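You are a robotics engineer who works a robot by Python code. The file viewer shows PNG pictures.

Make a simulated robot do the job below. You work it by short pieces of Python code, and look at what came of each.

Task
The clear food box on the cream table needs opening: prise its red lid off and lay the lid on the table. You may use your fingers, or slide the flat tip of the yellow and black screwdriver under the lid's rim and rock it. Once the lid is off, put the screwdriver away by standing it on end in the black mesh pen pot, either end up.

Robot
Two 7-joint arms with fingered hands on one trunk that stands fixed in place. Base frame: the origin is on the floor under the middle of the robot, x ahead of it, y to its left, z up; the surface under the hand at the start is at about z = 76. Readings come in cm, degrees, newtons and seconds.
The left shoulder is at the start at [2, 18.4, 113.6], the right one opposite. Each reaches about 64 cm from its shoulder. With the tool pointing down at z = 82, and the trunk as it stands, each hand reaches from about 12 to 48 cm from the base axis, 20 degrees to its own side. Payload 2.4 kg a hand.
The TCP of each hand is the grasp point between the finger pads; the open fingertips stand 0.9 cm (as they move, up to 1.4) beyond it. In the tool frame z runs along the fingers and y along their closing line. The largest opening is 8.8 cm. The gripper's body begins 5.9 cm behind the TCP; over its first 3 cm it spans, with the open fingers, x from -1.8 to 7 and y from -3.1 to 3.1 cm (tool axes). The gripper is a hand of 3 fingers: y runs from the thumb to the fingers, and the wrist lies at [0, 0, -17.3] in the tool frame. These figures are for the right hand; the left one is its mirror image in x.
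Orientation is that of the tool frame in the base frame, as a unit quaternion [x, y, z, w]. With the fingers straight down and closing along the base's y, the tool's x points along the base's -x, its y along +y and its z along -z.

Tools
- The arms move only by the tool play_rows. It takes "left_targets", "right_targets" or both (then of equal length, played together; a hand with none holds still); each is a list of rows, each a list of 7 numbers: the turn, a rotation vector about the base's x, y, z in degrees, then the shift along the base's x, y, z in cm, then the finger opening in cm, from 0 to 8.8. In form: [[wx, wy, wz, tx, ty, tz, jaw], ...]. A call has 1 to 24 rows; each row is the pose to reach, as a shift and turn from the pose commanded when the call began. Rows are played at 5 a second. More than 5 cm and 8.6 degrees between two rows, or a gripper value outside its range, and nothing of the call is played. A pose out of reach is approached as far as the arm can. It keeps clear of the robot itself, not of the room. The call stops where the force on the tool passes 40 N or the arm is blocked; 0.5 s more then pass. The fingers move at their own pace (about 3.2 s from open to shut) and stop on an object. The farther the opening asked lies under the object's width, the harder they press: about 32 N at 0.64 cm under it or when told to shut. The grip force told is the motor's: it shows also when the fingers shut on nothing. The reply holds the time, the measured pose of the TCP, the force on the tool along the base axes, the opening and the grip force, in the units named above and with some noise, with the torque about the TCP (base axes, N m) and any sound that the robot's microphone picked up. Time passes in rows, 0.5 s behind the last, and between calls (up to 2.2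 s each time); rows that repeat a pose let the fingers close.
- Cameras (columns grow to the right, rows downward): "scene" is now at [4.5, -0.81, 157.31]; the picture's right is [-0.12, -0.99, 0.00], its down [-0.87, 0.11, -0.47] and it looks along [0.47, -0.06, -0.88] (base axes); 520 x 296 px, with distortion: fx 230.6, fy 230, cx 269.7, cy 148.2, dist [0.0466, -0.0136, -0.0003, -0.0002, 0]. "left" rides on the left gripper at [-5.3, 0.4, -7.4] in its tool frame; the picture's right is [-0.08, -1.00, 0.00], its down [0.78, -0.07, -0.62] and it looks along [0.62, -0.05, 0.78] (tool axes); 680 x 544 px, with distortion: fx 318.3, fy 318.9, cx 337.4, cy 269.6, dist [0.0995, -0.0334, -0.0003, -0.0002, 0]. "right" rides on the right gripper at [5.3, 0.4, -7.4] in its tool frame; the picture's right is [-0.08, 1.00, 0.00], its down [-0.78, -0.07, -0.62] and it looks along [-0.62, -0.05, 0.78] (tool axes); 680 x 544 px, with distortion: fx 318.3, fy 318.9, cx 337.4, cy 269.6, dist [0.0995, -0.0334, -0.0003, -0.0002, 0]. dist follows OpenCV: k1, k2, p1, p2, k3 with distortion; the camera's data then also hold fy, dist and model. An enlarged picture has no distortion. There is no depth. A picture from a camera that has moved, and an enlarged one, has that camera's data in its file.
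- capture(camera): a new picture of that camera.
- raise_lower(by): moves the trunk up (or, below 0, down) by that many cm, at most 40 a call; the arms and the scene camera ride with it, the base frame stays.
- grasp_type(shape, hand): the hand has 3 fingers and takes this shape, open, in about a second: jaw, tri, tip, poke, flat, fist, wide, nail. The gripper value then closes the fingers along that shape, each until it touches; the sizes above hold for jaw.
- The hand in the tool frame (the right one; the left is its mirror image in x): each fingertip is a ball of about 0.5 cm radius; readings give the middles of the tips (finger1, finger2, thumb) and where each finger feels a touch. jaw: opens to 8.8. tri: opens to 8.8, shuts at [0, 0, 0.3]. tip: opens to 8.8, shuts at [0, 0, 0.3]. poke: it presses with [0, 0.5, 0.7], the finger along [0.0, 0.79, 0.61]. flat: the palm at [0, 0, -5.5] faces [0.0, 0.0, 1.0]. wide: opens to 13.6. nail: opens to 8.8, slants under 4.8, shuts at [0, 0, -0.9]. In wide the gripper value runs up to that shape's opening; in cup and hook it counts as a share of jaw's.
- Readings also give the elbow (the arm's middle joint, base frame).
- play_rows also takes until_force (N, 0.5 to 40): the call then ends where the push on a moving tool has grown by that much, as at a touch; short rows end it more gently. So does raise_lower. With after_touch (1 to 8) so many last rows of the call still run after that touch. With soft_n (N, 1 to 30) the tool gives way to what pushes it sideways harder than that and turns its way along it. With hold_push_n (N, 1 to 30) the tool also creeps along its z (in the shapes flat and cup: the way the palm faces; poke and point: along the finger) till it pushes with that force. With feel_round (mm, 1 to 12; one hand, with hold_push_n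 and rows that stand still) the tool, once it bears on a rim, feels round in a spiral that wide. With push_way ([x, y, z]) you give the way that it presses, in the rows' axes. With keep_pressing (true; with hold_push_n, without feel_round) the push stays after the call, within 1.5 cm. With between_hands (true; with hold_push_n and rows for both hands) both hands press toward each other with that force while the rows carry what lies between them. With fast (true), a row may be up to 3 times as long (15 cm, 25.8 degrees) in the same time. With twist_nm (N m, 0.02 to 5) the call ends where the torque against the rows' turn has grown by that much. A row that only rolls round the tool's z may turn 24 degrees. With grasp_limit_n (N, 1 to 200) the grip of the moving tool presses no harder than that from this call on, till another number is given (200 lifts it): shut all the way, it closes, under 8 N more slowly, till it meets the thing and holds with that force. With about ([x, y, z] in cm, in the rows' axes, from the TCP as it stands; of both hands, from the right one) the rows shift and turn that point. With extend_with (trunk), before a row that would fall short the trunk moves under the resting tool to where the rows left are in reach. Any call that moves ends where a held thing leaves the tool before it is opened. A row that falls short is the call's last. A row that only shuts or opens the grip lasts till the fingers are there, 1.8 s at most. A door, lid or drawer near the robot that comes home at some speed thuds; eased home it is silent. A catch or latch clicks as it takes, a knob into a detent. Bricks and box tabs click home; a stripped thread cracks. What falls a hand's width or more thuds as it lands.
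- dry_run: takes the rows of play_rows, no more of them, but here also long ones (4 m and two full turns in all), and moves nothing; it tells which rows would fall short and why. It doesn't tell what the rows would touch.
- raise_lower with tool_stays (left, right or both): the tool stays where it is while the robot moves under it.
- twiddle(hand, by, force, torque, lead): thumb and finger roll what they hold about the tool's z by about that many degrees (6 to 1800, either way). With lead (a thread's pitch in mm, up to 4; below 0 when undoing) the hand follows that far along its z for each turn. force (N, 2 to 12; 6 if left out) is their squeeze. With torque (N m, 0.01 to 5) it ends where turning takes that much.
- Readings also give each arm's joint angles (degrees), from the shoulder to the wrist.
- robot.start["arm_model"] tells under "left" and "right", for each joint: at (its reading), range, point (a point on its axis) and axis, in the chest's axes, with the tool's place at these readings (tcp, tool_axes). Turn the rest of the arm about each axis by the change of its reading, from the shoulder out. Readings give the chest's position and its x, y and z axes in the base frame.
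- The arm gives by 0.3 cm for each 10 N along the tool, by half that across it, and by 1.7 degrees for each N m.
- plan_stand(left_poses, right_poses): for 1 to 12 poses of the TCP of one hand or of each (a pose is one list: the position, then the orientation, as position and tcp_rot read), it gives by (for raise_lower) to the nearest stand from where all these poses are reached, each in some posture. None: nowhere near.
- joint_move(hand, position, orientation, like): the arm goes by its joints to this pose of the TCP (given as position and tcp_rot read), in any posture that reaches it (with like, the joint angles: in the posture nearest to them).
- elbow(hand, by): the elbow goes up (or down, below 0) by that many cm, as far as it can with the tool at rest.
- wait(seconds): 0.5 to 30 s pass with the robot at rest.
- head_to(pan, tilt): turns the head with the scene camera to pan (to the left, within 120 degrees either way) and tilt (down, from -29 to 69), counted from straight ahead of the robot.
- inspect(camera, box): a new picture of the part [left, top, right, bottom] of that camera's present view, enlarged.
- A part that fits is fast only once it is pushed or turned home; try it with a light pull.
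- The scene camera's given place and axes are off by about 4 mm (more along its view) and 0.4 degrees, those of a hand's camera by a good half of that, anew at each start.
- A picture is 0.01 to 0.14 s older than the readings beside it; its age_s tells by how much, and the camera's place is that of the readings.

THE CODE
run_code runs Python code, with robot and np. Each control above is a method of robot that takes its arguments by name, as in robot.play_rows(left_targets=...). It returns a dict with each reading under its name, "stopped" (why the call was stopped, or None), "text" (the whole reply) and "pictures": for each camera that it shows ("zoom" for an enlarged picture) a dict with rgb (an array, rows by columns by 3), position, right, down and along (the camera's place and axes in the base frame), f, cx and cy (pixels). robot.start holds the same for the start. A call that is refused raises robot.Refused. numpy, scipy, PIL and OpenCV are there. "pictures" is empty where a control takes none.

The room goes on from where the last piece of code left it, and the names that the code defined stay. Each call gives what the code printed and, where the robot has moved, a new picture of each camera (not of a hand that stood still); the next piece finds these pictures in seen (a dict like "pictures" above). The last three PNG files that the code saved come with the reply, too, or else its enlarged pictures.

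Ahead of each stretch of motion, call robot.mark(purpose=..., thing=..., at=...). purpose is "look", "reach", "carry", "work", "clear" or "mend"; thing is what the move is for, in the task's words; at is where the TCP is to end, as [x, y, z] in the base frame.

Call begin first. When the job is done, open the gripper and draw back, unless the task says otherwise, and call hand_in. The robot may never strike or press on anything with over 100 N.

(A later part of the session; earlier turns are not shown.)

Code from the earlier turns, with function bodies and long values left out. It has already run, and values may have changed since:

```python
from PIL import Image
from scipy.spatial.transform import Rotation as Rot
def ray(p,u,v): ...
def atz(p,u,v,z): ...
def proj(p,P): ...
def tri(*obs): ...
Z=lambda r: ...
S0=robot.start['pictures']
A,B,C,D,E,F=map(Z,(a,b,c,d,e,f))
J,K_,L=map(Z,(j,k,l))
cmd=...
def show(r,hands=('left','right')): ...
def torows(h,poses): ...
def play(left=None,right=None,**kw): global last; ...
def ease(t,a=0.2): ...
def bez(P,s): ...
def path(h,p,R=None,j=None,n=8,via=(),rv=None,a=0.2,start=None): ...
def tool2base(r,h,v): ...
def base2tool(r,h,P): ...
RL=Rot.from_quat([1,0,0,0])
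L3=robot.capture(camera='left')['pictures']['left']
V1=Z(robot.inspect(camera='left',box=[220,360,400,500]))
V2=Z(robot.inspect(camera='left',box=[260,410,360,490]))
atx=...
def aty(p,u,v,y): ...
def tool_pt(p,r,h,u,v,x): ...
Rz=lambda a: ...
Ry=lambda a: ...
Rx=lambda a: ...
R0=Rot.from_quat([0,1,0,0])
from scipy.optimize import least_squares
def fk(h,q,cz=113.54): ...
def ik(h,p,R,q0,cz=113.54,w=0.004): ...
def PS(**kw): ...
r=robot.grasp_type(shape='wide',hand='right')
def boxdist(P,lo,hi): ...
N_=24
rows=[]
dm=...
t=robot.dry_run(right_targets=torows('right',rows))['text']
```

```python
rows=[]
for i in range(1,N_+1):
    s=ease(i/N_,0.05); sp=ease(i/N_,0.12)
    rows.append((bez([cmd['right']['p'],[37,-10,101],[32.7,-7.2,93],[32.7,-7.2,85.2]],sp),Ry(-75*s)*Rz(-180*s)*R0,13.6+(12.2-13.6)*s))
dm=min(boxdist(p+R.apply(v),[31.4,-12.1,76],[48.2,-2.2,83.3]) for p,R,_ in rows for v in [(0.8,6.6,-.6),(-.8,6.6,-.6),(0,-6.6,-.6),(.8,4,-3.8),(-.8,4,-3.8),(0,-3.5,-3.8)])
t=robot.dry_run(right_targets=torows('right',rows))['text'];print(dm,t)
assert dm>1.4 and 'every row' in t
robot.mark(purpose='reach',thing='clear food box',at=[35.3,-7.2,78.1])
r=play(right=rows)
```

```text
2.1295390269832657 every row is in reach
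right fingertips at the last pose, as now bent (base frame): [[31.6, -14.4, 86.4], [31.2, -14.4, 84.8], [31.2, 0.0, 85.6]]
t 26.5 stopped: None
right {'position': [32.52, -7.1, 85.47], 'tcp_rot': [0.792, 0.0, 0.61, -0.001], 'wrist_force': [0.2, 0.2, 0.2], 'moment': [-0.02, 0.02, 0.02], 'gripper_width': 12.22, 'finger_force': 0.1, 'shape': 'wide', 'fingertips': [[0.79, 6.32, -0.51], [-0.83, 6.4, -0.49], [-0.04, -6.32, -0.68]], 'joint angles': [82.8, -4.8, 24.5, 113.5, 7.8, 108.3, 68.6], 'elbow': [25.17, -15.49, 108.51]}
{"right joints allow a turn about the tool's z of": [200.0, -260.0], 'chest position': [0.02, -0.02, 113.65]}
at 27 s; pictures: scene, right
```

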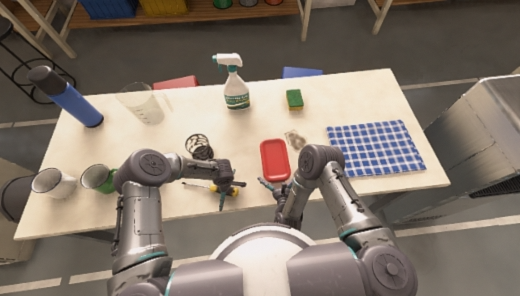

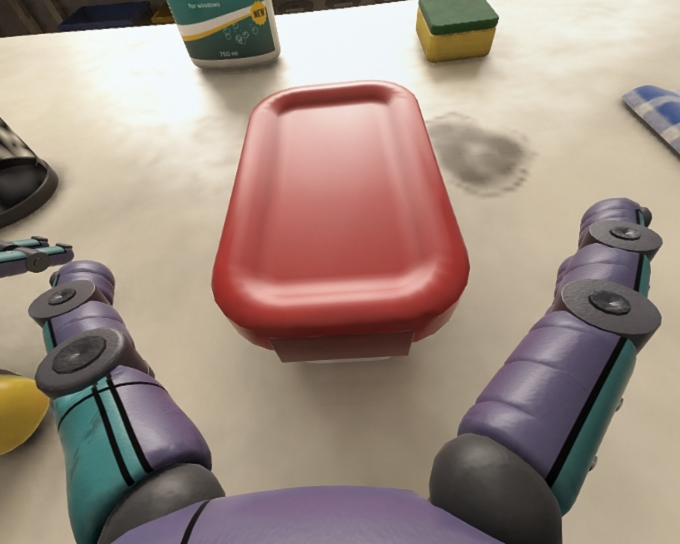

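```python
R1=seen['right'];r5=r
print({k:v for k,v in R1.items() if k!='rgb'})
print('tab low',tri((R1,281,362),(V2,526,237)),tri((R1,409,355),(V2,38,223)))
print('tab top',atx(R1,270,339,31.45),atx(R1,414,331,31.45))
for z in (82,82.4): print(z,[atz(R1,*uv,z) for uv in [(213,275),(469,262),(250,118),(418,102)]])
print('far top',tri((R1,340,82),(E,315,472)))
for t in r['right_fingertips']: print(proj(R1,tool2base(r,'right',t)))
print('joints',tool_pt(R1,r,'right',625,235,1.45),tool_pt(R1,r,'right',610,303,1.6),tool_pt(R1,r,'right',62,298,.7),tool_pt(R1,r,'right',80,355,.9))
```

```text
{'position': array([26.63, -7.67, 92.52]), 'right': array([-0.02, -1.  , -0.08]), 'down': array([-0.8 ,  0.07, -0.6 ]), 'along': array([ 0.6 ,  0.05, -0.8 ]), 'f': 318.3, 'cx': 337.4, 'cy': 269.6, 'fy': 318.9, 'dist': array([ 0.1 , -0.03, -0.  , -0.  ,  0.  ]), 'model': 'radial', 'age_s': 0.11}
tab low (array([31.44, -4.68, 80.09]), [0.21, 0.21]) (array([31.52, -9.7 , 80.02]), [0.09, 0.09])
tab top [31.45 -4.57 82.3 ] [31.45 -9.56 82.31]
82 [array([34.65, -1.75, 82.  ]), array([ 34.45, -12.22,  82.  ]), array([47.06, -1.61, 82.  ]), array([ 47.08, -12.28,  82.  ])]
82.4 [array([34.34, -1.97, 82.4 ]), array([ 34.15, -12.05,  82.4 ]), array([46.28, -1.84, 82.4 ]), array([ 46.3, -12.1,  82.4])]
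far top (array([47.68, -7.41, 83.37]), [0.11, 0.11])
[593.15 219.36]
[570.56 271.32]
[101.21 283.66]
joints [ 1.45  5.67 -2.15] [ 1.6   4.21 -4.01] [ 0.7  -5.98 -2.05] [ 0.9  -4.32 -3.85]
at 27 s; pictures: none, as the robot has not moved
```

```python
print([atz(L3,*uv,76.2) for uv in [(0,190),(25,199),(50,218),(70,245),(90,275)]])
print([atz(V1,*uv,76.2) for uv in [(240,161),(210,167),(185,178),(165,197),(420,170),(450,183),(475,207)]])
print([atz(L,*uv,76.2) for uv in [(134,0),(85,135),(80,200),(92,250),(145,293)]])
print('wall at top',atx(V1,108,385,34.5),atx(V1,503,397,34.5))
s0=robot.start
print(tool_pt(S0['right'],s0,'right',539,220,1.4),tool_pt(S0['right'],s0,'right',552,288,1.5),tool_pt(S0['right'],s0,'right',132,272,.6),tool_pt(S0['right'],s0,'right',124,343,.7))
```

```text
[array([33.25, -5.17, 76.2 ]), array([33.64, -4.41, 76.2 ]), array([34.54, -3.9 , 76.2 ]), array([35.98, -3.78, 76.2 ]), array([37.82, -3.73, 76.2 ])]
[array([32.71, -9.07, 76.2 ]), array([33.  , -9.71, 76.2 ]), array([ 33.49, -10.26,  76.2 ]), array([ 34.32, -10.73,  76.2 ]), array([32.76, -5.24, 76.2 ]), array([33.24, -4.55, 76.2 ]), array([34.21, -3.9 , 76.2 ])]
[array([35.56, -3.19, 76.2 ]), array([34.09, -3.24, 76.2 ]), array([33.37, -3.52, 76.2 ]), array([32.83, -3.96, 76.2 ]), array([32.4 , -4.94, 76.2 ])]
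wall at top [ 34.5  -11.2   79.98] [34.5  -3.4  79.97]
[ 1.4   4.58 -1.01] [ 1.5   3.68 -3.32] [ 0.6  -5.3  -0.84] [ 0.7  -4.14 -3.29]
at 27 s; pictures: none, as the robot has not moved
```

```python
RholdR=cmd['right']['R']
ph=np.array([35.6,-7.2,78.1])
ps=path('right',ph,j=10.4,n=9,via=[[32.7,-7.2,80],[33.2,-7.2,78.2]])
ps+=[(ph,RholdR,6.8)]
robot.mark(purpose='reach',thing='clear food box',at=list(ph))
r=play(right=ps)
```

```text
t 30.3 stopped: None
right {'position': [35.52, -7.13, 78.17], 'tcp_rot': [0.793, 0.001, 0.609, 0.0], 'wrist_force': [-0.5, 0.2, 0.8], 'moment': [-0.02, -0.01, 0.0], 'gripper_width': 7.01, 'finger_force': 21.9, 'shape': 'wide', 'fingertips': [[0.82, 4.16, 0.31], [-0.82, 4.0, 0.31], [0.06, -3.98, 0.24]], 'touch': [[0.77, 3.9, 0.34], [-0.68, 3.83, 0.41], [0.0, -3.75, -0.19]], 'joint angles': [69.4, -6.3, 19.8, 86.9, 3.9, 94.5, 69.8], 'elbow': [23.15, -14.67, 102.98]}
{"right joints allow a turn about the tool's z of": [160.0, -260.0], 'chest position': [0.03, -0.02, 113.64]}
at 30 s; pictures: scene, right
```

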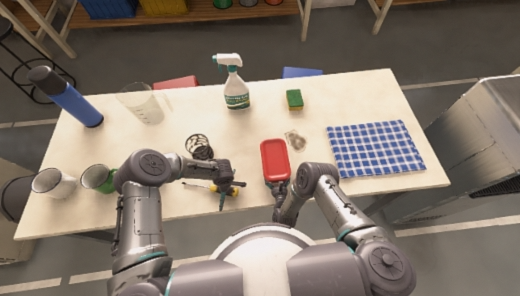

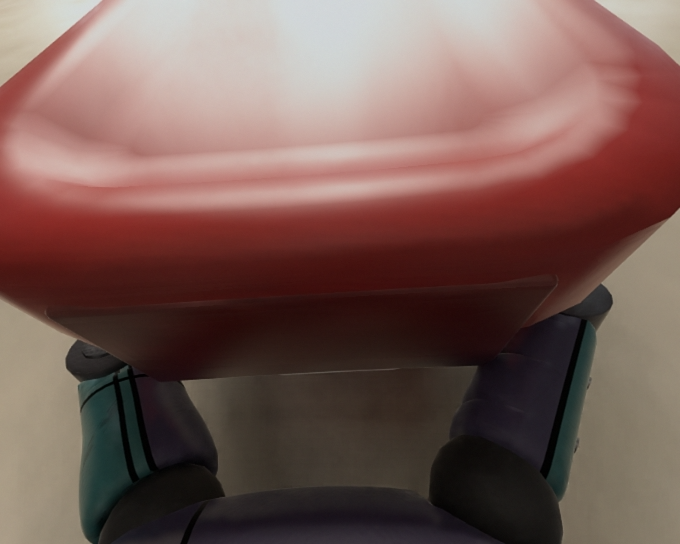

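```python
R2=seen['right']
print('tab top',atz(R2,46,312,82.3),atz(R2,558,278,82.3))
c=cmd['left'];rv=(R0*c['R'].inv()).as_rotvec(degrees=True);print(rv)
ps=[];N_=18
for i in range(1,N_+1):
    s=ease(i/15.5,0.12); sp=ease(i/N_,0.15)
    ps.append((bez([c['p'],[32,11,88],[38,8,88],[37.4,-7.1,89],[37.4,-7.1,85.0]],sp),Rot.from_rotvec(rv*s,degrees=True)*c['R'],13.6+(12.0-13.6)*sp))
for p,R,_ in ps:
    pts=[p+R.apply(v) for v in [(0.8,7,-.8),(-.8,7,-.8),(0,-7,-.8),(-7,0,-6),(1.8,0,-5.5)]]
    print(p,'cam',round(min(boxdist(P,[28.3,-9,80],[32.2,-5.4,88]) for P in pts),1),'lid',round(min(boxdist(P,[31.4,-12.1,76],[48.2,-2.2,83.3]) for P in pts),1))
rs=[(ph,RholdR,5.5)]*N_
print(robot.dry_run(left_targets=torows('left',ps),right_targets=torows('right',rs))['text'])
```

```text
tab top [31.39 -4.34 82.3 ] [31.43 -9.54 82.3 ]
[ -4.24  -3.08 107.94]
[31.81 11.   78.62] cam 9.2 lid 6.3
[31.91 10.95 79.92] cam 9.0 lid 6.2
[32.23 10.75 81.76] cam 8.8 lid 6.8
[32.74 10.3  83.41] cam 8.5 lid 7.7
[33.36  9.6  84.72] cam 8.7 lid 8.4
[34.03  8.63 85.74] cam 9.2 lid 9.0
[34.71  7.39 86.51] cam 9.2 lid 7.7
[35.35  5.91 87.07] cam 7.0 lid 6.0
[35.93  4.22 87.45] cam 4.6 lid 5.0
[36.41  2.38 87.66] cam 2.1 lid 5.0
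[36.81  0.45 87.71] cam 1.4 lid 5.1
[37.09 -1.48 87.62] cam 2.5 lid 5.0
[37.28 -3.3  87.38] cam 3.8 lid 4.8
[37.38 -4.91 86.98] cam 5.4 lid 4.5
[37.41 -6.18 86.4 ] cam 5.2 lid 4.0
[37.41 -6.9  85.71] cam 4.7 lid 3.7
[37.4  -7.09 85.19] cam 4.3 lid 3.3
[37.4 -7.1 85. ] cam 4.2 lid 3.2
every row is in reach
left fingertips at the last pose, as now bent (base frame): [[38.2, 0.3, 86.4], [36.6, 0.3, 86.4], [37.4, -14.1, 86.3]]
right fingertips at the last pose, as now bent (base frame): [[36.1, -11.3, 78.8], [35.7, -11.2, 77.3], [35.8, -3.2, 78.1]]
at 30 s; pictures: scene
```

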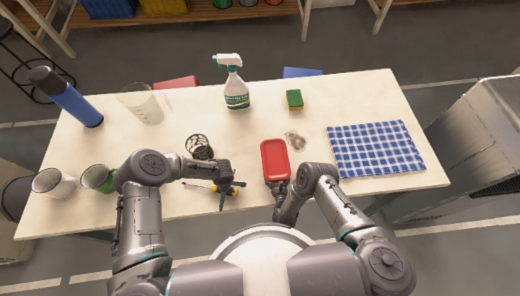

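```python
ps=[];N_=19
for i in range(1,N_+1):
    s=ease(i/14.6,0.12); sp=ease(i/N_,0.15)
    ps.append((bez([c['p'],[32,11,88],[40,9,88],[37.6,-7.05,88],[37.4,-7.05,84.5]],sp),Rot.from_rotvec(rv*s,degrees=True)*c['R'],13.6+(12.0-13.6)*sp))
dm=min(boxdist(p+R.apply(v),[28.3,-9,80],[32.2,-5.4,88]) for p,R,_ in ps for v in [(0.8,7,-.8),(-.8,7,-.8),(0,-7,-.8),(-7,0,-6),(1.8,0,-5.5)])
print(dm);assert dm>2.5
robot.mark(purpose='reach',thing='red lid',at=[37.4,-7.05,81.8])
r=play(left=ps,right=[(ph,RholdR,5.5)]*N_)
```

```text
2.5971991411488835
t 34.5 stopped: None
left {'position': [37.35, -7.0, 84.61], 'tcp_rot': [0.001, 1.0, 0.001, -0.001], 'wrist_force': [0.3, 0.8, -0.7], 'moment': [0.0, 0.0, 0.0], 'gripper_width': 11.78, 'finger_force': 0.0, 'shape': 'wide', 'fingertips': [[-0.79, 6.36, -0.66], [0.85, 6.34, -0.61], [-0.1, -6.57, -0.82]], 'joint angles': [85.9, -20.9, 50.0, 38.2, -60.2, -64.2, 143.4], 'elbow': [23.55, 8.27, 110.1]}
right {'position': [35.52, -7.13, 78.17], 'tcp_rot': [0.793, 0.001, 0.609, 0.0], 'wrist_force': [-0.4, -0.6, -0.1], 'moment': [-0.03, 0.02, 0.0], 'gripper_width': 6.9, 'finger_force': 31.8, 'shape': 'wide', 'fingertips': [[0.79, 4.08, 0.26], [-0.82, 4.0, 0.31], [0.06, -3.98, 0.24]], 'touch': [[0.76, 3.88, 0.35], [-0.74, 3.79, 0.39], [0.05, -3.63, -0.16]], 'joint angles': [69.5, -6.3, 19.9, 87.1, 3.9, 94.6, 69.8], 'elbow': [23.15, -14.67, 102.98]}
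{"left joints allow a turn about the tool's z of": [320.0, -30.0], "right joints allow a turn about the tool's z of": [160.0, -260.0], 'chest position': [0.03, -0.03, 113.59]}
at 34 s; pictures: scene, left
```

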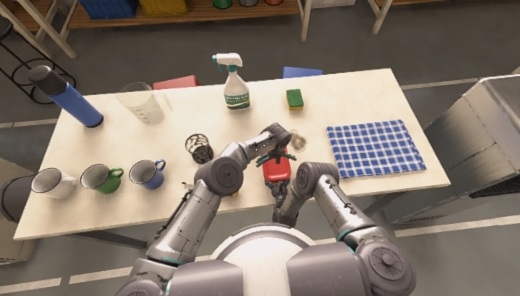

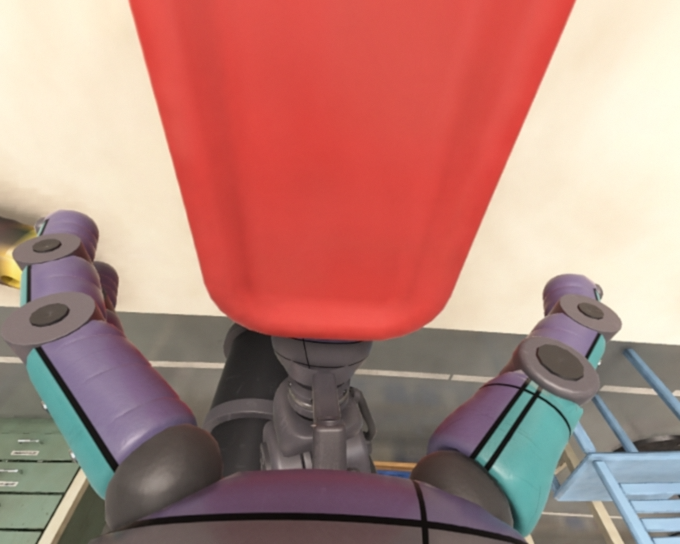

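```python
L5=seen['left']
ed=[atz(L5,*uv,82.35) for uv in [(130,0),(203,275),(576,0),(452,295)]];print(ed)
yc=np.mean([e_[1] for e_ in ed]);print(yc)
pl=np.array([37.4,(yc-7.05)/2,81.75])
ps=path('left',pl,j=11.2,n=4)
ps+=[(pl,cmd['left']['R'],8.0)]
r=play(left=ps)
```

```text
[array([42.32, -2.03, 82.35]), array([34.51, -2.13, 82.35]), array([ 43.13, -11.76,  82.35]), array([ 34.32, -11.87,  82.35])]
-6.947934675194299
t 36.6 stopped: None
left {'position': [37.46, -7.12, 81.85], 'tcp_rot': [0.001, 1.0, 0.001, 0.0], 'wrist_force': [0.2, 1.4, 2.0], 'moment': [-0.02, 0.0, 0.03], 'gripper_width': 9.98, 'finger_force': 5.5, 'shape': 'wide', 'fingertips': [[-0.78, 5.26, 0.1], [0.74, 5.28, 0.13], [0.04, -5.71, -0.26]], 'touch': [[-0.73, 4.69, -1.01], [0.77, 4.65, -1.04], [-0.05, -4.98, -0.99]], 'joint angles': [78.3, -24.4, 47.9, 27.1, -60.4, -64.3, 138.5], 'elbow': [22.27, 6.76, 107.71]}
{"left joints allow a turn about the tool's z of": [310.0, -30.0], 'chest position': [0.02, -0.02, 113.59]}
at 37 s; pictures: scene, left
```

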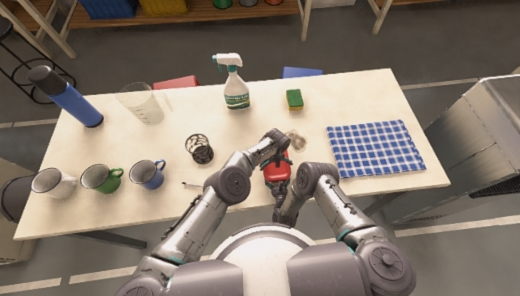

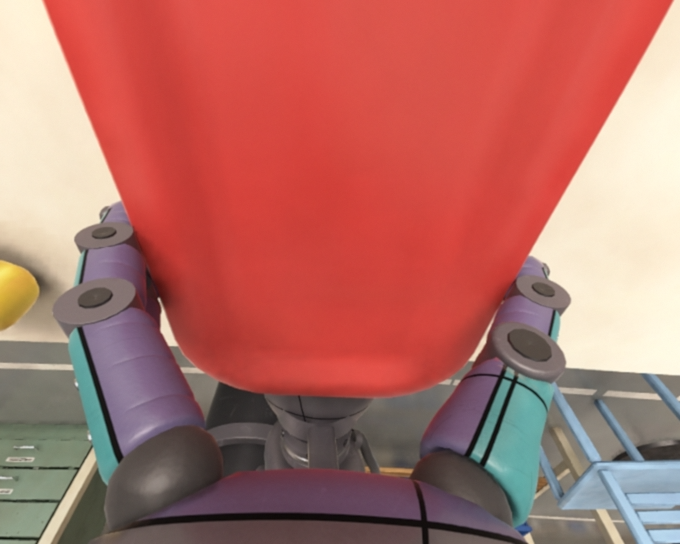

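```python
r=robot.wait(seconds=0.5);show(r)
```

```text
t 37.1 stopped: None
left {'position': [37.45, -7.11, 81.87], 'tcp_rot': [0.001, 1.0, 0.002, 0.0], 'wrist_force': [-1.5, 1.8, 1.8], 'mean force': [-0.89, 1.24, 2.6], 'moment': [-0.02, -0.02, 0.03], 'gripper_width': 9.84, 'finger_force': 8.7, 'shape': 'wide', 'fingertips': [[-0.76, 5.2, 0.06], [0.67, 5.21, 0.11], [0.03, -5.7, -0.11]], 'touch': [[-0.76, 4.64, -0.96], [0.75, 4.68, -1.0], [-0.08, -5.12, -0.91]], 'joint angles': [78.3, -24.4, 47.9, 27.1, -60.4, -64.4, 138.6], 'elbow': [22.27, 6.76, 107.71]}
right {'position': [35.52, -7.14, 78.16], 'tcp_rot': [0.793, 0.001, 0.609, 0.0], 'wrist_force': [0.2, -1.1, 0.3], 'mean force': [0.08, -0.87, -0.08], 'moment': [-0.04, -0.01, -0.01], 'gripper_width': 6.9, 'finger_force': 32.0, 'shape': 'wide', 'fingertips': [[0.79, 4.08, 0.26], [-0.82, 4.0, 0.31], [0.06, -3.98, 0.24]], 'touch': [[0.83, 3.86, 0.37], [-0.69, 3.8, 0.44], [0.02, -3.68, -0.18]], 'joint angles': [69.4, -6.3, 19.8, 87.0, 3.9, 94.5, 69.8], 'elbow': [23.15, -14.67, 102.98]}
{'chest position': [0.01, -0.02, 113.59]}
at 37 s; pictures: scene
```

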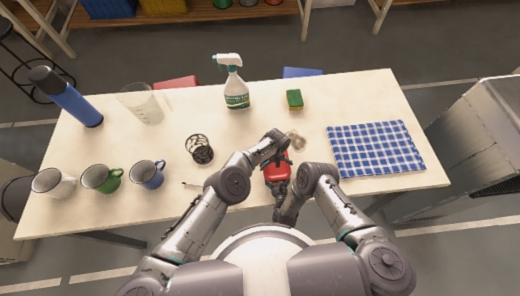

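```python
r=robot.wait(seconds=1.0);show(r)
```

```text
t 38.1 stopped: None
left {'position': [37.46, -7.12, 81.9], 'tcp_rot': [0.001, 1.0, 0.001, 0.0], 'wrist_force': [0.7, 2.5, 3.3], 'mean force': [-0.57, 1.87, 3.56], 'moment': [0.01, -0.02, -0.02], 'gripper_width': 9.6, 'finger_force': 15.9, 'shape': 'wide', 'fingertips': [[-0.84, 5.23, 0.21], [0.83, 5.15, 0.17], [-0.01, -5.39, -0.1]], 'touch': [[-0.83, 4.73, -0.83], [0.77, 4.72, -0.89], [-0.01, -4.98, -0.86]], 'joint angles': [78.4, -24.4, 47.9, 27.2, -60.4, -64.4, 138.6], 'elbow': [22.27, 6.76, 107.71]}
right {'position': [35.52, -7.14, 78.15], 'tcp_rot': [0.793, 0.001, 0.609, 0.0], 'wrist_force': [0.4, -0.8, -0.2], 'mean force': [0.4, -1.43, 0.0], 'moment': [-0.04, -0.02, -0.02], 'gripper_width': 6.89, 'finger_force': 32.1, 'shape': 'wide', 'fingertips': [[0.79, 4.08, 0.26], [-0.82, 4.0, 0.31], [0.06, -3.98, 0.24]], 'touch': [[0.79, 3.88, 0.22], [-0.69, 3.75, 0.34], [-0.03, -3.7, -0.22]], 'joint angles': [69.4, -6.3, 19.8, 87.0, 3.9, 94.5, 69.8], 'elbow': [23.15, -14.67, 102.98]}
{'chest position': [0.01, -0.02, 113.59]}
at 38 s; pictures: scene
```

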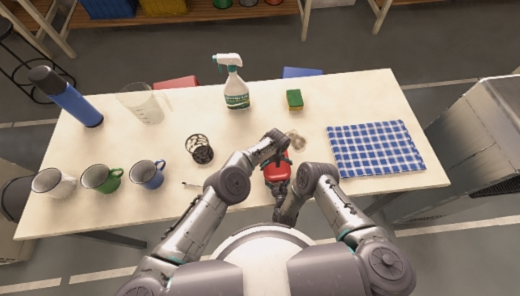

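```python
robot.mark(purpose='work',thing='red lid',at=[37.4,-7.0,83.0])
c=cmd['left']
ps=[(c['p'],c['R'],8.0)]*8+path('left',c['p']+[0,0,1.25],R=Ry(2.5)*c['R'],n=7)
r=play(left=ps);show(r,['right'])
R3=robot.capture(camera='right')['pictures']['right'];Image.fromarray(R3['rgb']).save('r.png')
```

```text
t 41.6 stopped: None
left {'position': [37.59, -6.83, 82.96], 'tcp_rot': [0.0, 1.0, -0.001, -0.021], 'wrist_force': [-0.2, -0.3, -0.8], 'moment': [0.0, 0.02, -0.01], 'gripper_width': 8.33, 'finger_force': 18.7, 'shape': 'wide', 'fingertips': [[-0.78, 5.02, 0.21], [0.8, 4.95, 0.13], [-0.03, -5.62, -0.09]], 'touch': [[-0.72, 4.57, -0.54], [0.89, 4.61, -0.78], [-0.08, -5.1, -0.81]], 'joint angles': [76.4, -23.1, 61.4, 24.2, -71.8, -70.8, 136.8], 'elbow': [22.37, 7.1, 107.33]}
{"left joints allow a turn about the tool's z of": [310.0, -30.0], 'chest position': [0.02, -0.03, 113.67], 'heard': 'pop'}
t 41.6 stopped: None
right {'position': [35.52, -7.1, 78.18], 'tcp_rot': [0.793, 0.003, 0.61, -0.001], 'wrist_force': [-0.4, 1.6, -0.3], 'moment': [-0.02, -0.04, 0.04], 'gripper_width': 6.85, 'finger_force': 32.1, 'shape': 'wide', 'fingertips': [[0.82, 4.14, 0.37], [-0.82, 4.0, 0.31], [0.06, -3.98, 0.24]], 'touch': [[0.84, 3.94, 0.33], [-0.64, 3.84, 0.38], [-0.05, -3.75, -0.16]], 'joint angles': [69.3, -6.4, 19.8, 86.8, 3.8, 94.4, 69.7], 'elbow': [23.15, -14.67, 102.98]}
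{"left joints allow a turn about the tool's z of": [310.0, -30.0], 'chest position': [0.02, -0.03, 113.67], 'heard': 'pop'}
at 42 s; pictures: scene, left, r.png
```

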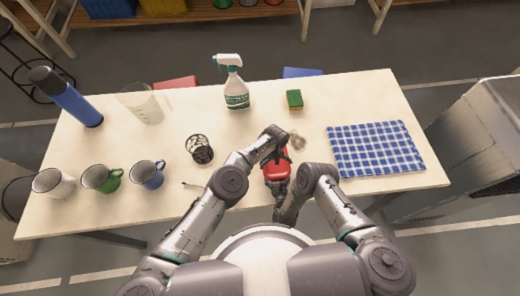

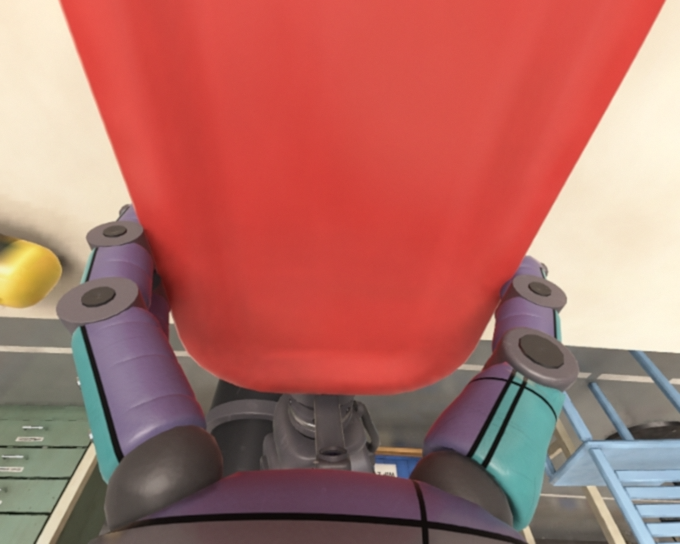

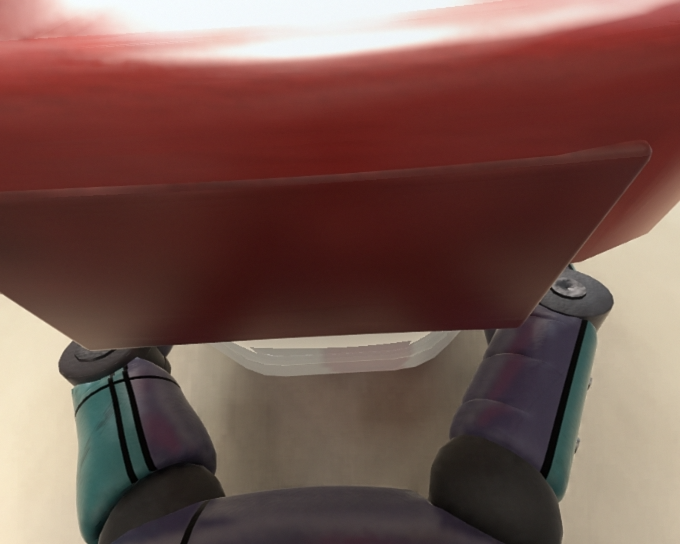

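```python
robot.mark(purpose='carry',thing='red lid',at=[40.8,4.9,77.3])
c=cmd['left']
pts=[[37.42,-7.0,83.4],[37.5,-7.0,84.1],[37.65,-7.0,84.9],[37.9,-6.85,85.6],[38.3,-6.2,86.1],[38.8,-4.9,86.4],[39.3,-3.1,86.5],[39.8,-1.0,86.4],[40.2,1.1,86.1],[40.5,2.9,85.6],[40.7,4.1,84.7],[40.8,4.7,83.4],[40.8,4.9,81.9],[40.8,4.9,80.5],[40.8,4.9,79.5],[40.8,4.9,79.0]]
ps=[(np.array(p),Ry(2.5*max(0,1-(i+1)/6))*R0,7.8) for i,p in enumerate(pts)]
t=robot.dry_run(left_targets=torows('left',ps+[(np.array([40.8,4.9,76.9]),R0,7.8)]))['text'];print(t)
assert 'every row' in t
r=play(left=ps)
W1=Z(robot.inspect(camera='scene',box=[200,120,320,210]))
W2=robot.capture(camera='right')['pictures']['right']
Image.fromarray(W1['rgb']).save('w1.png');Image.fromarray(W2['rgb']).save('w2.png')
```

```text
every row is in reach
left fingertips at the last pose, as now bent (base frame): [[41.6, 10.0, 76.7], [40.0, 10.0, 76.7], [40.8, -0.6, 77.0]]
t 42.8 stopped: stopped in row 4 (left hand): the held thing left the tool; the commanded pose is now the measured one
left {'position': [37.81, -6.9, 85.42], 'tcp_rot': [0.001, 1.0, -0.001, -0.008], 'wrist_force': [-0.3, -0.4, -1.0], 'moment': [-0.01, 0.0, -0.01], 'gripper_width': 7.2, 'finger_force': 0.0, 'shape': 'wide', 'fingertips': [[-0.82, 4.24, 0.43], [0.76, 4.28, 0.39], [0.05, -4.41, 0.25]], 'joint angles': [83.0, -18.9, 61.4, 36.1, -71.1, -69.7, 143.0], 'elbow': [23.58, 8.48, 109.44]}
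{"left joints allow a turn about the tool's z of": [310.0, -30.0], 'chest position': [0.03, -0.02, 113.67], 'stopped in row 4 (left hand)': 'the held thing left the tool; the commanded pose is now the measured one'}
at 43 s; pictures: scene, left, w1.png, w2.png
```

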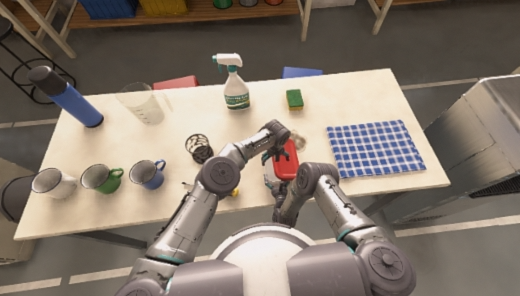

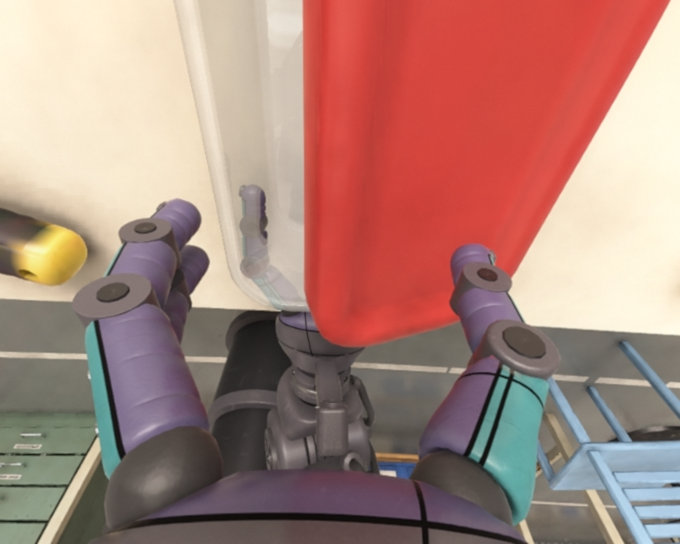

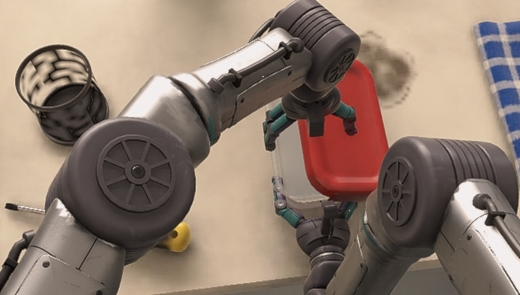

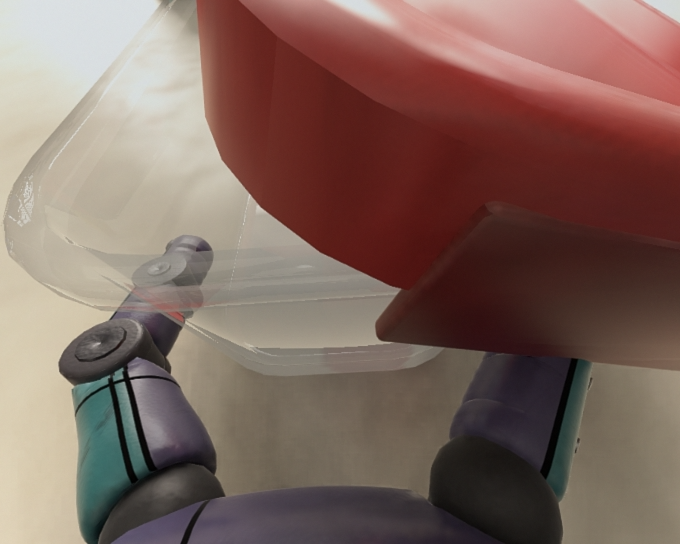

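```python
r6=r
L6=robot.capture(camera='left')['pictures']['left']
X1=Z(robot.inspect(camera='scene',box=[255,135,310,190]))
Image.fromarray(X1['rgb']).resize((1040,590),Image.LANCZOS).save('x1.png')
Image.fromarray(L6['rgb']).resize((1360,1088),Image.LANCZOS).save('x2.png')
W2=robot.capture(camera='right')['pictures']['right']
Image.fromarray(W2['rgb']).resize((1360,1088),Image.LANCZOS).save('x3.png')
print(L6['position'],W2['position'])
```

```text
[43.1  -6.56 92.64] [29.6  -7.56 85.11]
at 43 s; pictures: x1.png, x2.png, x3.png
```

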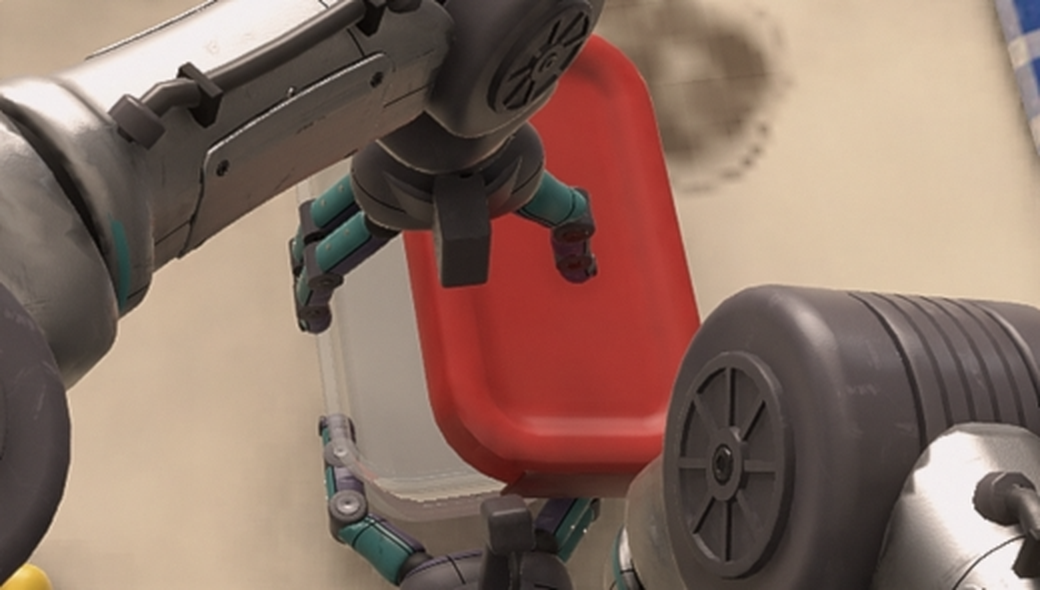

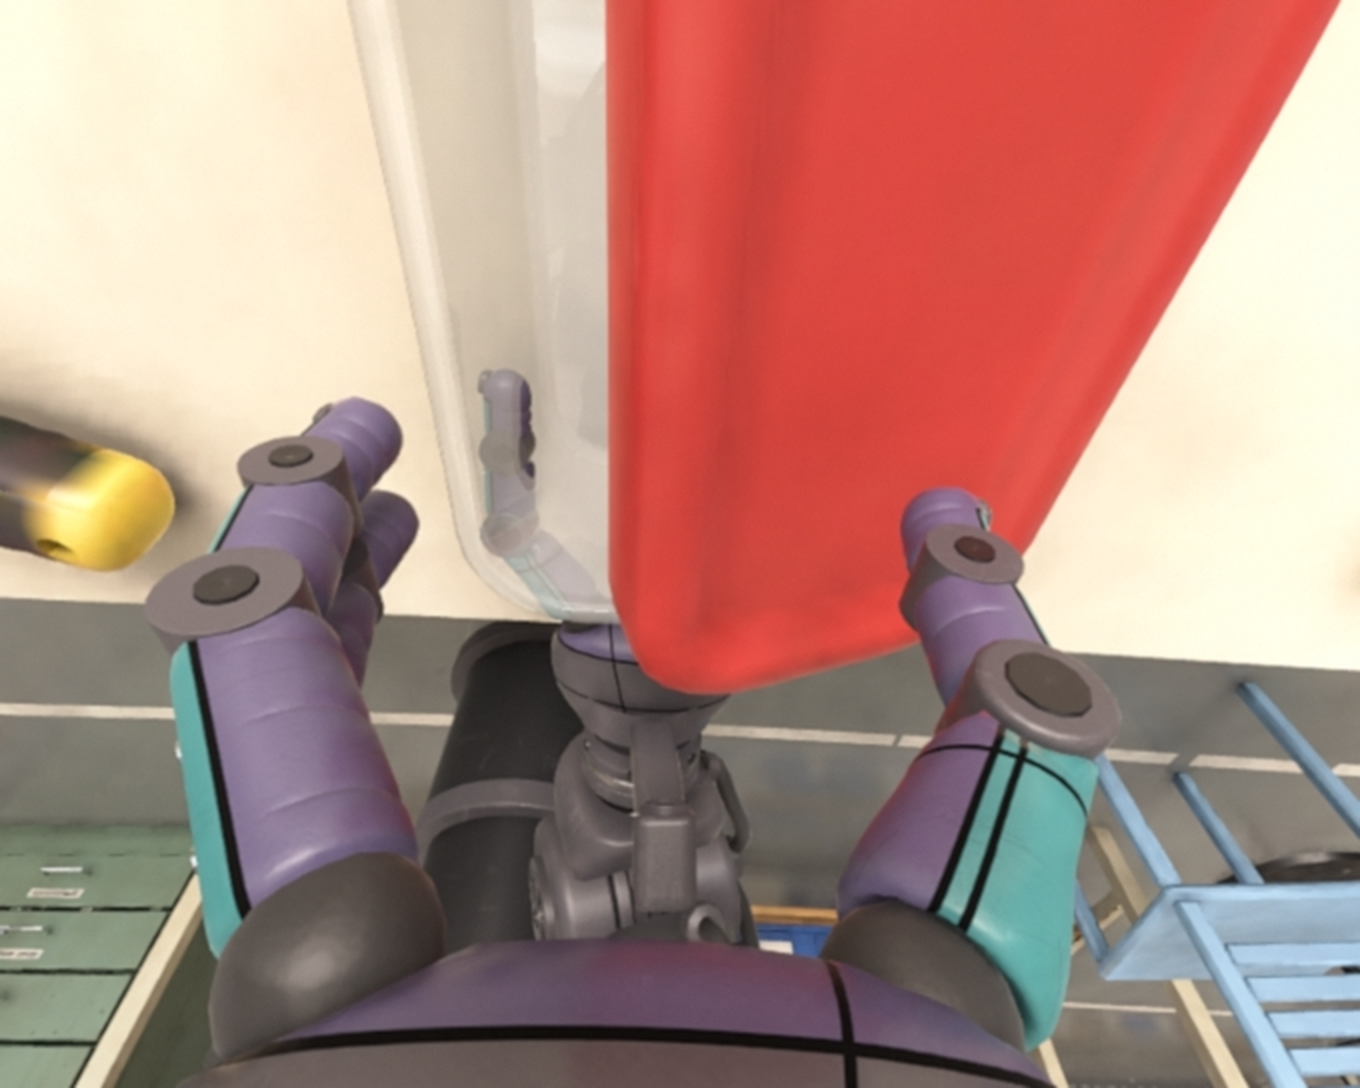

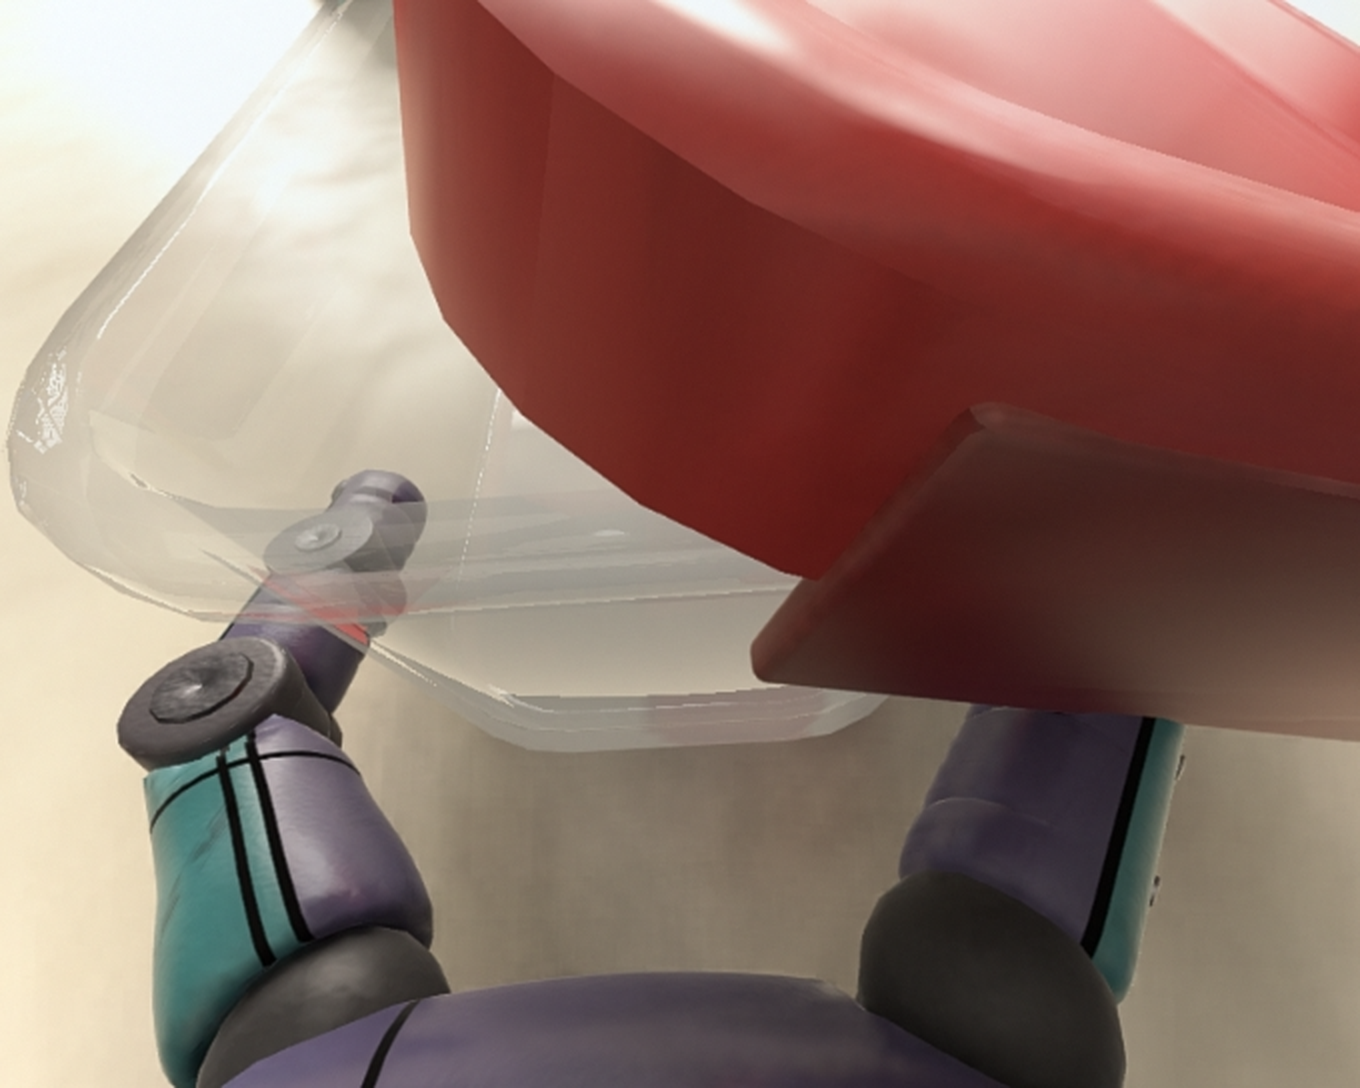

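```python
def lidpts(a=8.2,b=4.95,rc=2.6):
    P=[]
    for ins,z in [(0,0),(0,1.35),(0.25,1.95),(0.8,2.3)]:
        for sx,sy in[(1,1),(1,-1),(-1,1),(-1,-1)]:
            for t in np.linspace(0,np.pi/2,6):
                P.append([sx*(a-rc+(rc-ins)*np.cos(t)),sy*(b-rc+(rc-ins)*np.sin(t)),z])
    return np.array(P)
from scipy.spatial import ConvexHull
def sil_res(Pw,cam,uvs):
    o=np.array(cam['position']);w=Pw.mean(0)-o;w/=np.linalg.norm(w)
    if np.linalg.norm(Pw.mean(0)-o)<12 and o[2]<88: w=np.array([0.85,-0.2,-0.45]);w/=np.linalg.norm(w)
    e1=np.cross(w,[0,1,0]);e1/=np.linalg.norm(e1);e2=np.cross(w,e1)
    Q=Pw-o;xy=np.c_[Q@e1,Q@e2]/(Q@w)[:,None];eq=ConvexHull(xy).equations
    sc=np.min(np.linalg.norm(Q,axis=1));out=[]
    for u,v in uvs:
        _,d=ray(cam,u,v);p=np.array([d@e1,d@e2])/(d@w);out.append(np.max(eq[:,:2]@p+eq[:,2])*sc)
    return out
def fitlid(obs,x0,ptobs=()):
    def f(x):
        R=Rot.from_euler('xyz',x[3:],degrees=True);Pw=R.apply(lidpts())+x[:3];res=[]
        for cam,uvs in obs: res+=sil_res(Pw,cam,uvs)
        for cam,uv,m_ in ptobs:
            o,d=ray(cam,*uv);res+=list(np.cross(R.apply(m_)+x[:3]-o,d))
        return res
    s=least_squares(f,x0);return s.x,np.std(s.fun)
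print(fitlid([(R1,[(213,275),(469,262),(250,118),(418,102),(340,82),(275,92),(400,84),(245,338),(440,327)]),(L5,[(130,0),(203,275),(576,0),(452,295),(330,339),(240,325),(415,330)]),(B,[(168,75),(183,205),(286,62),(308,195),(225,37)])],[39.9,-7.05,81,0,0,0]))
xl,e_=fitlid([(L6,[(303,0),(304,150),(305,290),(320,330),(350,347),(400,335),(455,321),(515,272),(590,140),(669,0)]),(X1,[(201,120),(212,185),(222,218),(243,238),(305,22),(322,42),(337,105),(349,158)]),(W2,[(198,0),(205,116),(221,159),(262,207),(320,250),(400,288)])],[39.9,-10.5,81.3,12,0,0],[(W2,(377,339),[-8.45,2.45,-1]),(W2,(488,203),[-8.45,2.45,1.3])])
print(xl,e_)
Rl=Rot.from_euler('xyz',xl[3:],degrees=True)
for v in [(-2.4,4.95,0),(-2.4,4.95,1.7),(-2.4,-4.95,0),(-2.4,-4.95,1.7),(-2.4,4.1,2.3)]: print(v,Rl.apply(v)+xl[:3])
print('box rim',[atz(L6,*uv,z) for z in (81.5,82.5) for uv in [(174,0),(230,270),(200,0)]],aty(W2,80,100,-2.3),aty(W2,100,95,-2.8))
```

```text
(array([39.98, -6.99, 81.  ,  2.25, -0.8 ,  0.27]), np.float64(0.10617137313945113))
[ 39.82 -10.41  81.21  23.61  -0.27   0.02] 0.083452113936562
(-2.4, 4.95, 0) [37.41 -5.87 83.19]
(-2.4, 4.95, 1.7) [37.4  -6.55 84.74]
(-2.4, -4.95, 0) [ 37.43 -14.94  79.22]
(-2.4, -4.95, 1.7) [ 37.43 -15.63  80.78]
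(-2.4, 4.1, 2.3) [37.4  -7.57 84.95]
box rim [array([42.58, -2.41, 81.5 ]), array([33.57, -2.56, 81.5 ]), array([42.65, -3.07, 81.5 ]), array([42.63, -2.78, 82.5 ]), array([34.42, -2.92, 82.5 ]), array([42.69, -3.38, 82.5 ])] [36.43 -2.3  82.15] [36.35 -2.8  82.25]
at 43 s; pictures: none, as the robot has not moved
```

```python
show(r6,['right'])
for v in [(-8.45,2.45,-1),(-8.45,0,-1),(-8.45,-2.45,-1),(-8.2,0,0),(-8.2,-2.3,0),(-7.4,-4.2,0)]: print(v,Rl.apply(v)+xl[:3])
print('mid joint',tool2base(r6,'right',tool_pt(R3,r6,'right',568,288,1.45)),'base joint',tool2base(r6,'right',tool_pt(R3,r6,'right',495,490,0.8)))
print('link under tab',tool2base(r6,'right',tool_pt(W2,r6,'right',540,357,0.8)))
Y1=Z(robot.inspect(camera='right',box=[420,290,660,450]))
Y2=Z(robot.inspect(camera='scene',box=[268,172,296,192]))
```

```text
t 42.8 stopped: stopped in row 4 (left hand): the held thing left the tool; the commanded pose is now the measured one
right {'position': [35.52, -7.13, 78.17], 'tcp_rot': [0.793, 0.002, 0.609, -0.001], 'wrist_force': [-0.4, 0.0, -0.6], 'moment': [0.01, 0.0, 0.0], 'gripper_width': 6.85, 'finger_force': 31.9, 'shape': 'wide', 'fingertips': [[0.8, 4.15, 0.26], [-0.82, 4.0, 0.31], [0.06, -3.98, 0.24]], 'touch': [[0.82, 3.93, 0.29], [-0.73, 3.84, 0.42], [0.03, -3.66, -0.16]], 'joint angles': [69.3, -6.3, 19.8, 86.8, 3.8, 94.5, 69.8], 'elbow': [23.15, -14.67, 102.98]}
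{"left joints allow a turn about the tool's z of": [310.0, -30.0], 'chest position': [0.03, -0.02, 113.67], 'stopped in row 4 (left hand)': 'the held thing left the tool; the commanded pose is now the measured one'}
(-8.45, 2.45, -1) [31.37 -7.77 81.24]
(-8.45, 0, -1) [ 31.38 -10.01  80.26]
(-8.45, -2.45, -1) [ 31.38 -12.26  79.28]
(-8.2, 0, 0) [ 31.62 -10.41  81.18]
(-8.2, -2.3, 0) [ 31.63 -12.52  80.25]
(-7.4, -4.2, 0) [ 32.43 -14.26  79.5 ]
mid joint [ 32.42 -10.85  80.51] base joint [29.84 -8.94 80.52]
link under tab [ 31.48 -10.27  80.08]
at 43 s; pictures: 103_zoom.png, 104_zoom.png
```

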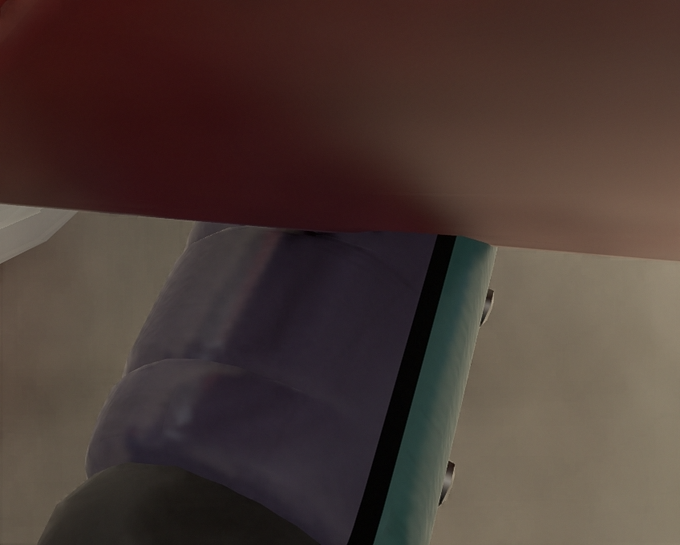

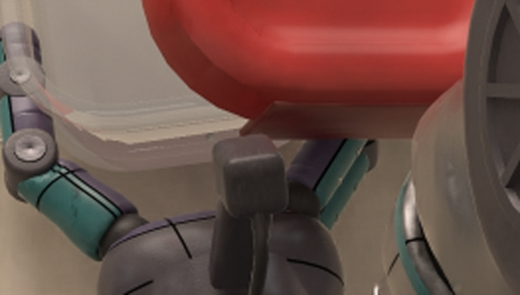

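```python
c=cmd['left'];c['j']=7.4
Rpick=Rz(72)*RL
rv=(Rpick*c['R'].inv()).as_rotvec(degrees=True);print(rv)
N_=19;ls=[]
for i in range(1,N_+1):
    s=ease((i-4.4)/14.6,0.12); sp=ease(i/N_,0.15)
    ls.append((bez([c['p'],[37.5,-6.9,92.5],[39,6,90],[32.1,11.8,88],[32.1,11.8,83]],sp),Rot.from_rotvec(rv*s,degrees=True)*c['R'],7.4+(5.4-7.4)*s))
Rw=Ry(-76.5)*RL
rs=[(np.array(p),Rw if i>1 else RholdR,j) for i,(p,j) in enumerate([([35.6,-7.2,78.1],7.0),([35.6,-7.2,78.0],7.4),([35.6,-7.2,77.85],7.7),([35.55,-7.2,77.8],7.9),([35.4,-7.2,77.8],7.9)])]
rs+=path('right',[29.8,-7.2,77.9],n=N_-5,start=dict(p=rs[-1][0],R=Rw,j=7.9))
print(np.array([p+R.apply([0,-4.3,.9]) for p,R,_ in ls[:10]]))
t=robot.dry_run(left_targets=torows('left',ls),right_targets=torows('right',rs))['text'];print(t)
assert 'every row' in t
robot.mark(purpose='mend',thing='clear food box',at=[29.8,-7.2,77.9])
r=play(left=ls,right=rs)
```

```text
[  -0.79   -0.74 -107.88]
[[ 37.77 -11.19  84.83]
 [ 37.75 -11.06  85.65]
 [ 37.73 -10.54  86.78]
 [ 37.72  -9.54  87.74]
 [ 37.6   -8.22  88.39]
 [ 37.08  -6.65  88.77]
 [ 36.26  -4.83  88.93]
 [ 35.36  -2.84  88.89]
 [ 34.39  -0.77  88.68]
 [ 33.37   1.34  88.33]]
every row is in reach
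left fingertips at the last pose, as now bent (base frame): [[35.9, 9.7, 82.5], [36.5, 11.2, 82.5], [27.9, 13.2, 82.7]]
right fingertips at the last pose, as now bent (base frame): [[30.2, -11.2, 78.7], [29.9, -11.1, 77.1], [30.0, -3.1, 77.9]]
t 46.9 stopped: None
left {'position': [32.06, 11.88, 82.84], 'tcp_rot': [0.809, 0.588, -0.001, -0.002], 'wrist_force': [0.1, -1.3, 0.7], 'moment': [-0.03, 0.01, -0.04], 'gripper_width': 5.37, 'finger_force': 0.1, 'shape': 'wide', 'fingertips': [[-0.79, 3.13, 0.41], [0.79, 3.15, 0.37], [-0.05, -3.26, 0.34]], 'joint angles': [94.0, 27.8, 51.5, 100.0, -92.9, -53.7, 54.0], 'elbow': [24.09, 27.65, 113.6]}
right {'position': [29.78, -7.21, 77.89], 'tcp_rot': [0.784, 0.002, 0.62, 0.001], 'wrist_force': [0.4, 0.2, -0.3], 'moment': [-0.02, 0.0, -0.02], 'gripper_width': 7.97, 'finger_force': 0.0, 'shape': 'wide', 'fingertips': [[0.77, 4.43, 0.41], [-0.79, 4.43, 0.33], [-0.03, -4.54, 0.35]], 'joint angles': [63.6, -7.5, 18.9, 93.8, 2.9, 108.6, 70.5], 'elbow': [22.14, -14.56, 100.76]}
{"left joints allow a turn about the tool's z of": [220.0, -120.0], "right joints allow a turn about the tool's z of": [150.0, -260.0], 'chest position': [0.02, -0.01, 113.59]}
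at 47 s; pictures: scene, right, left
```

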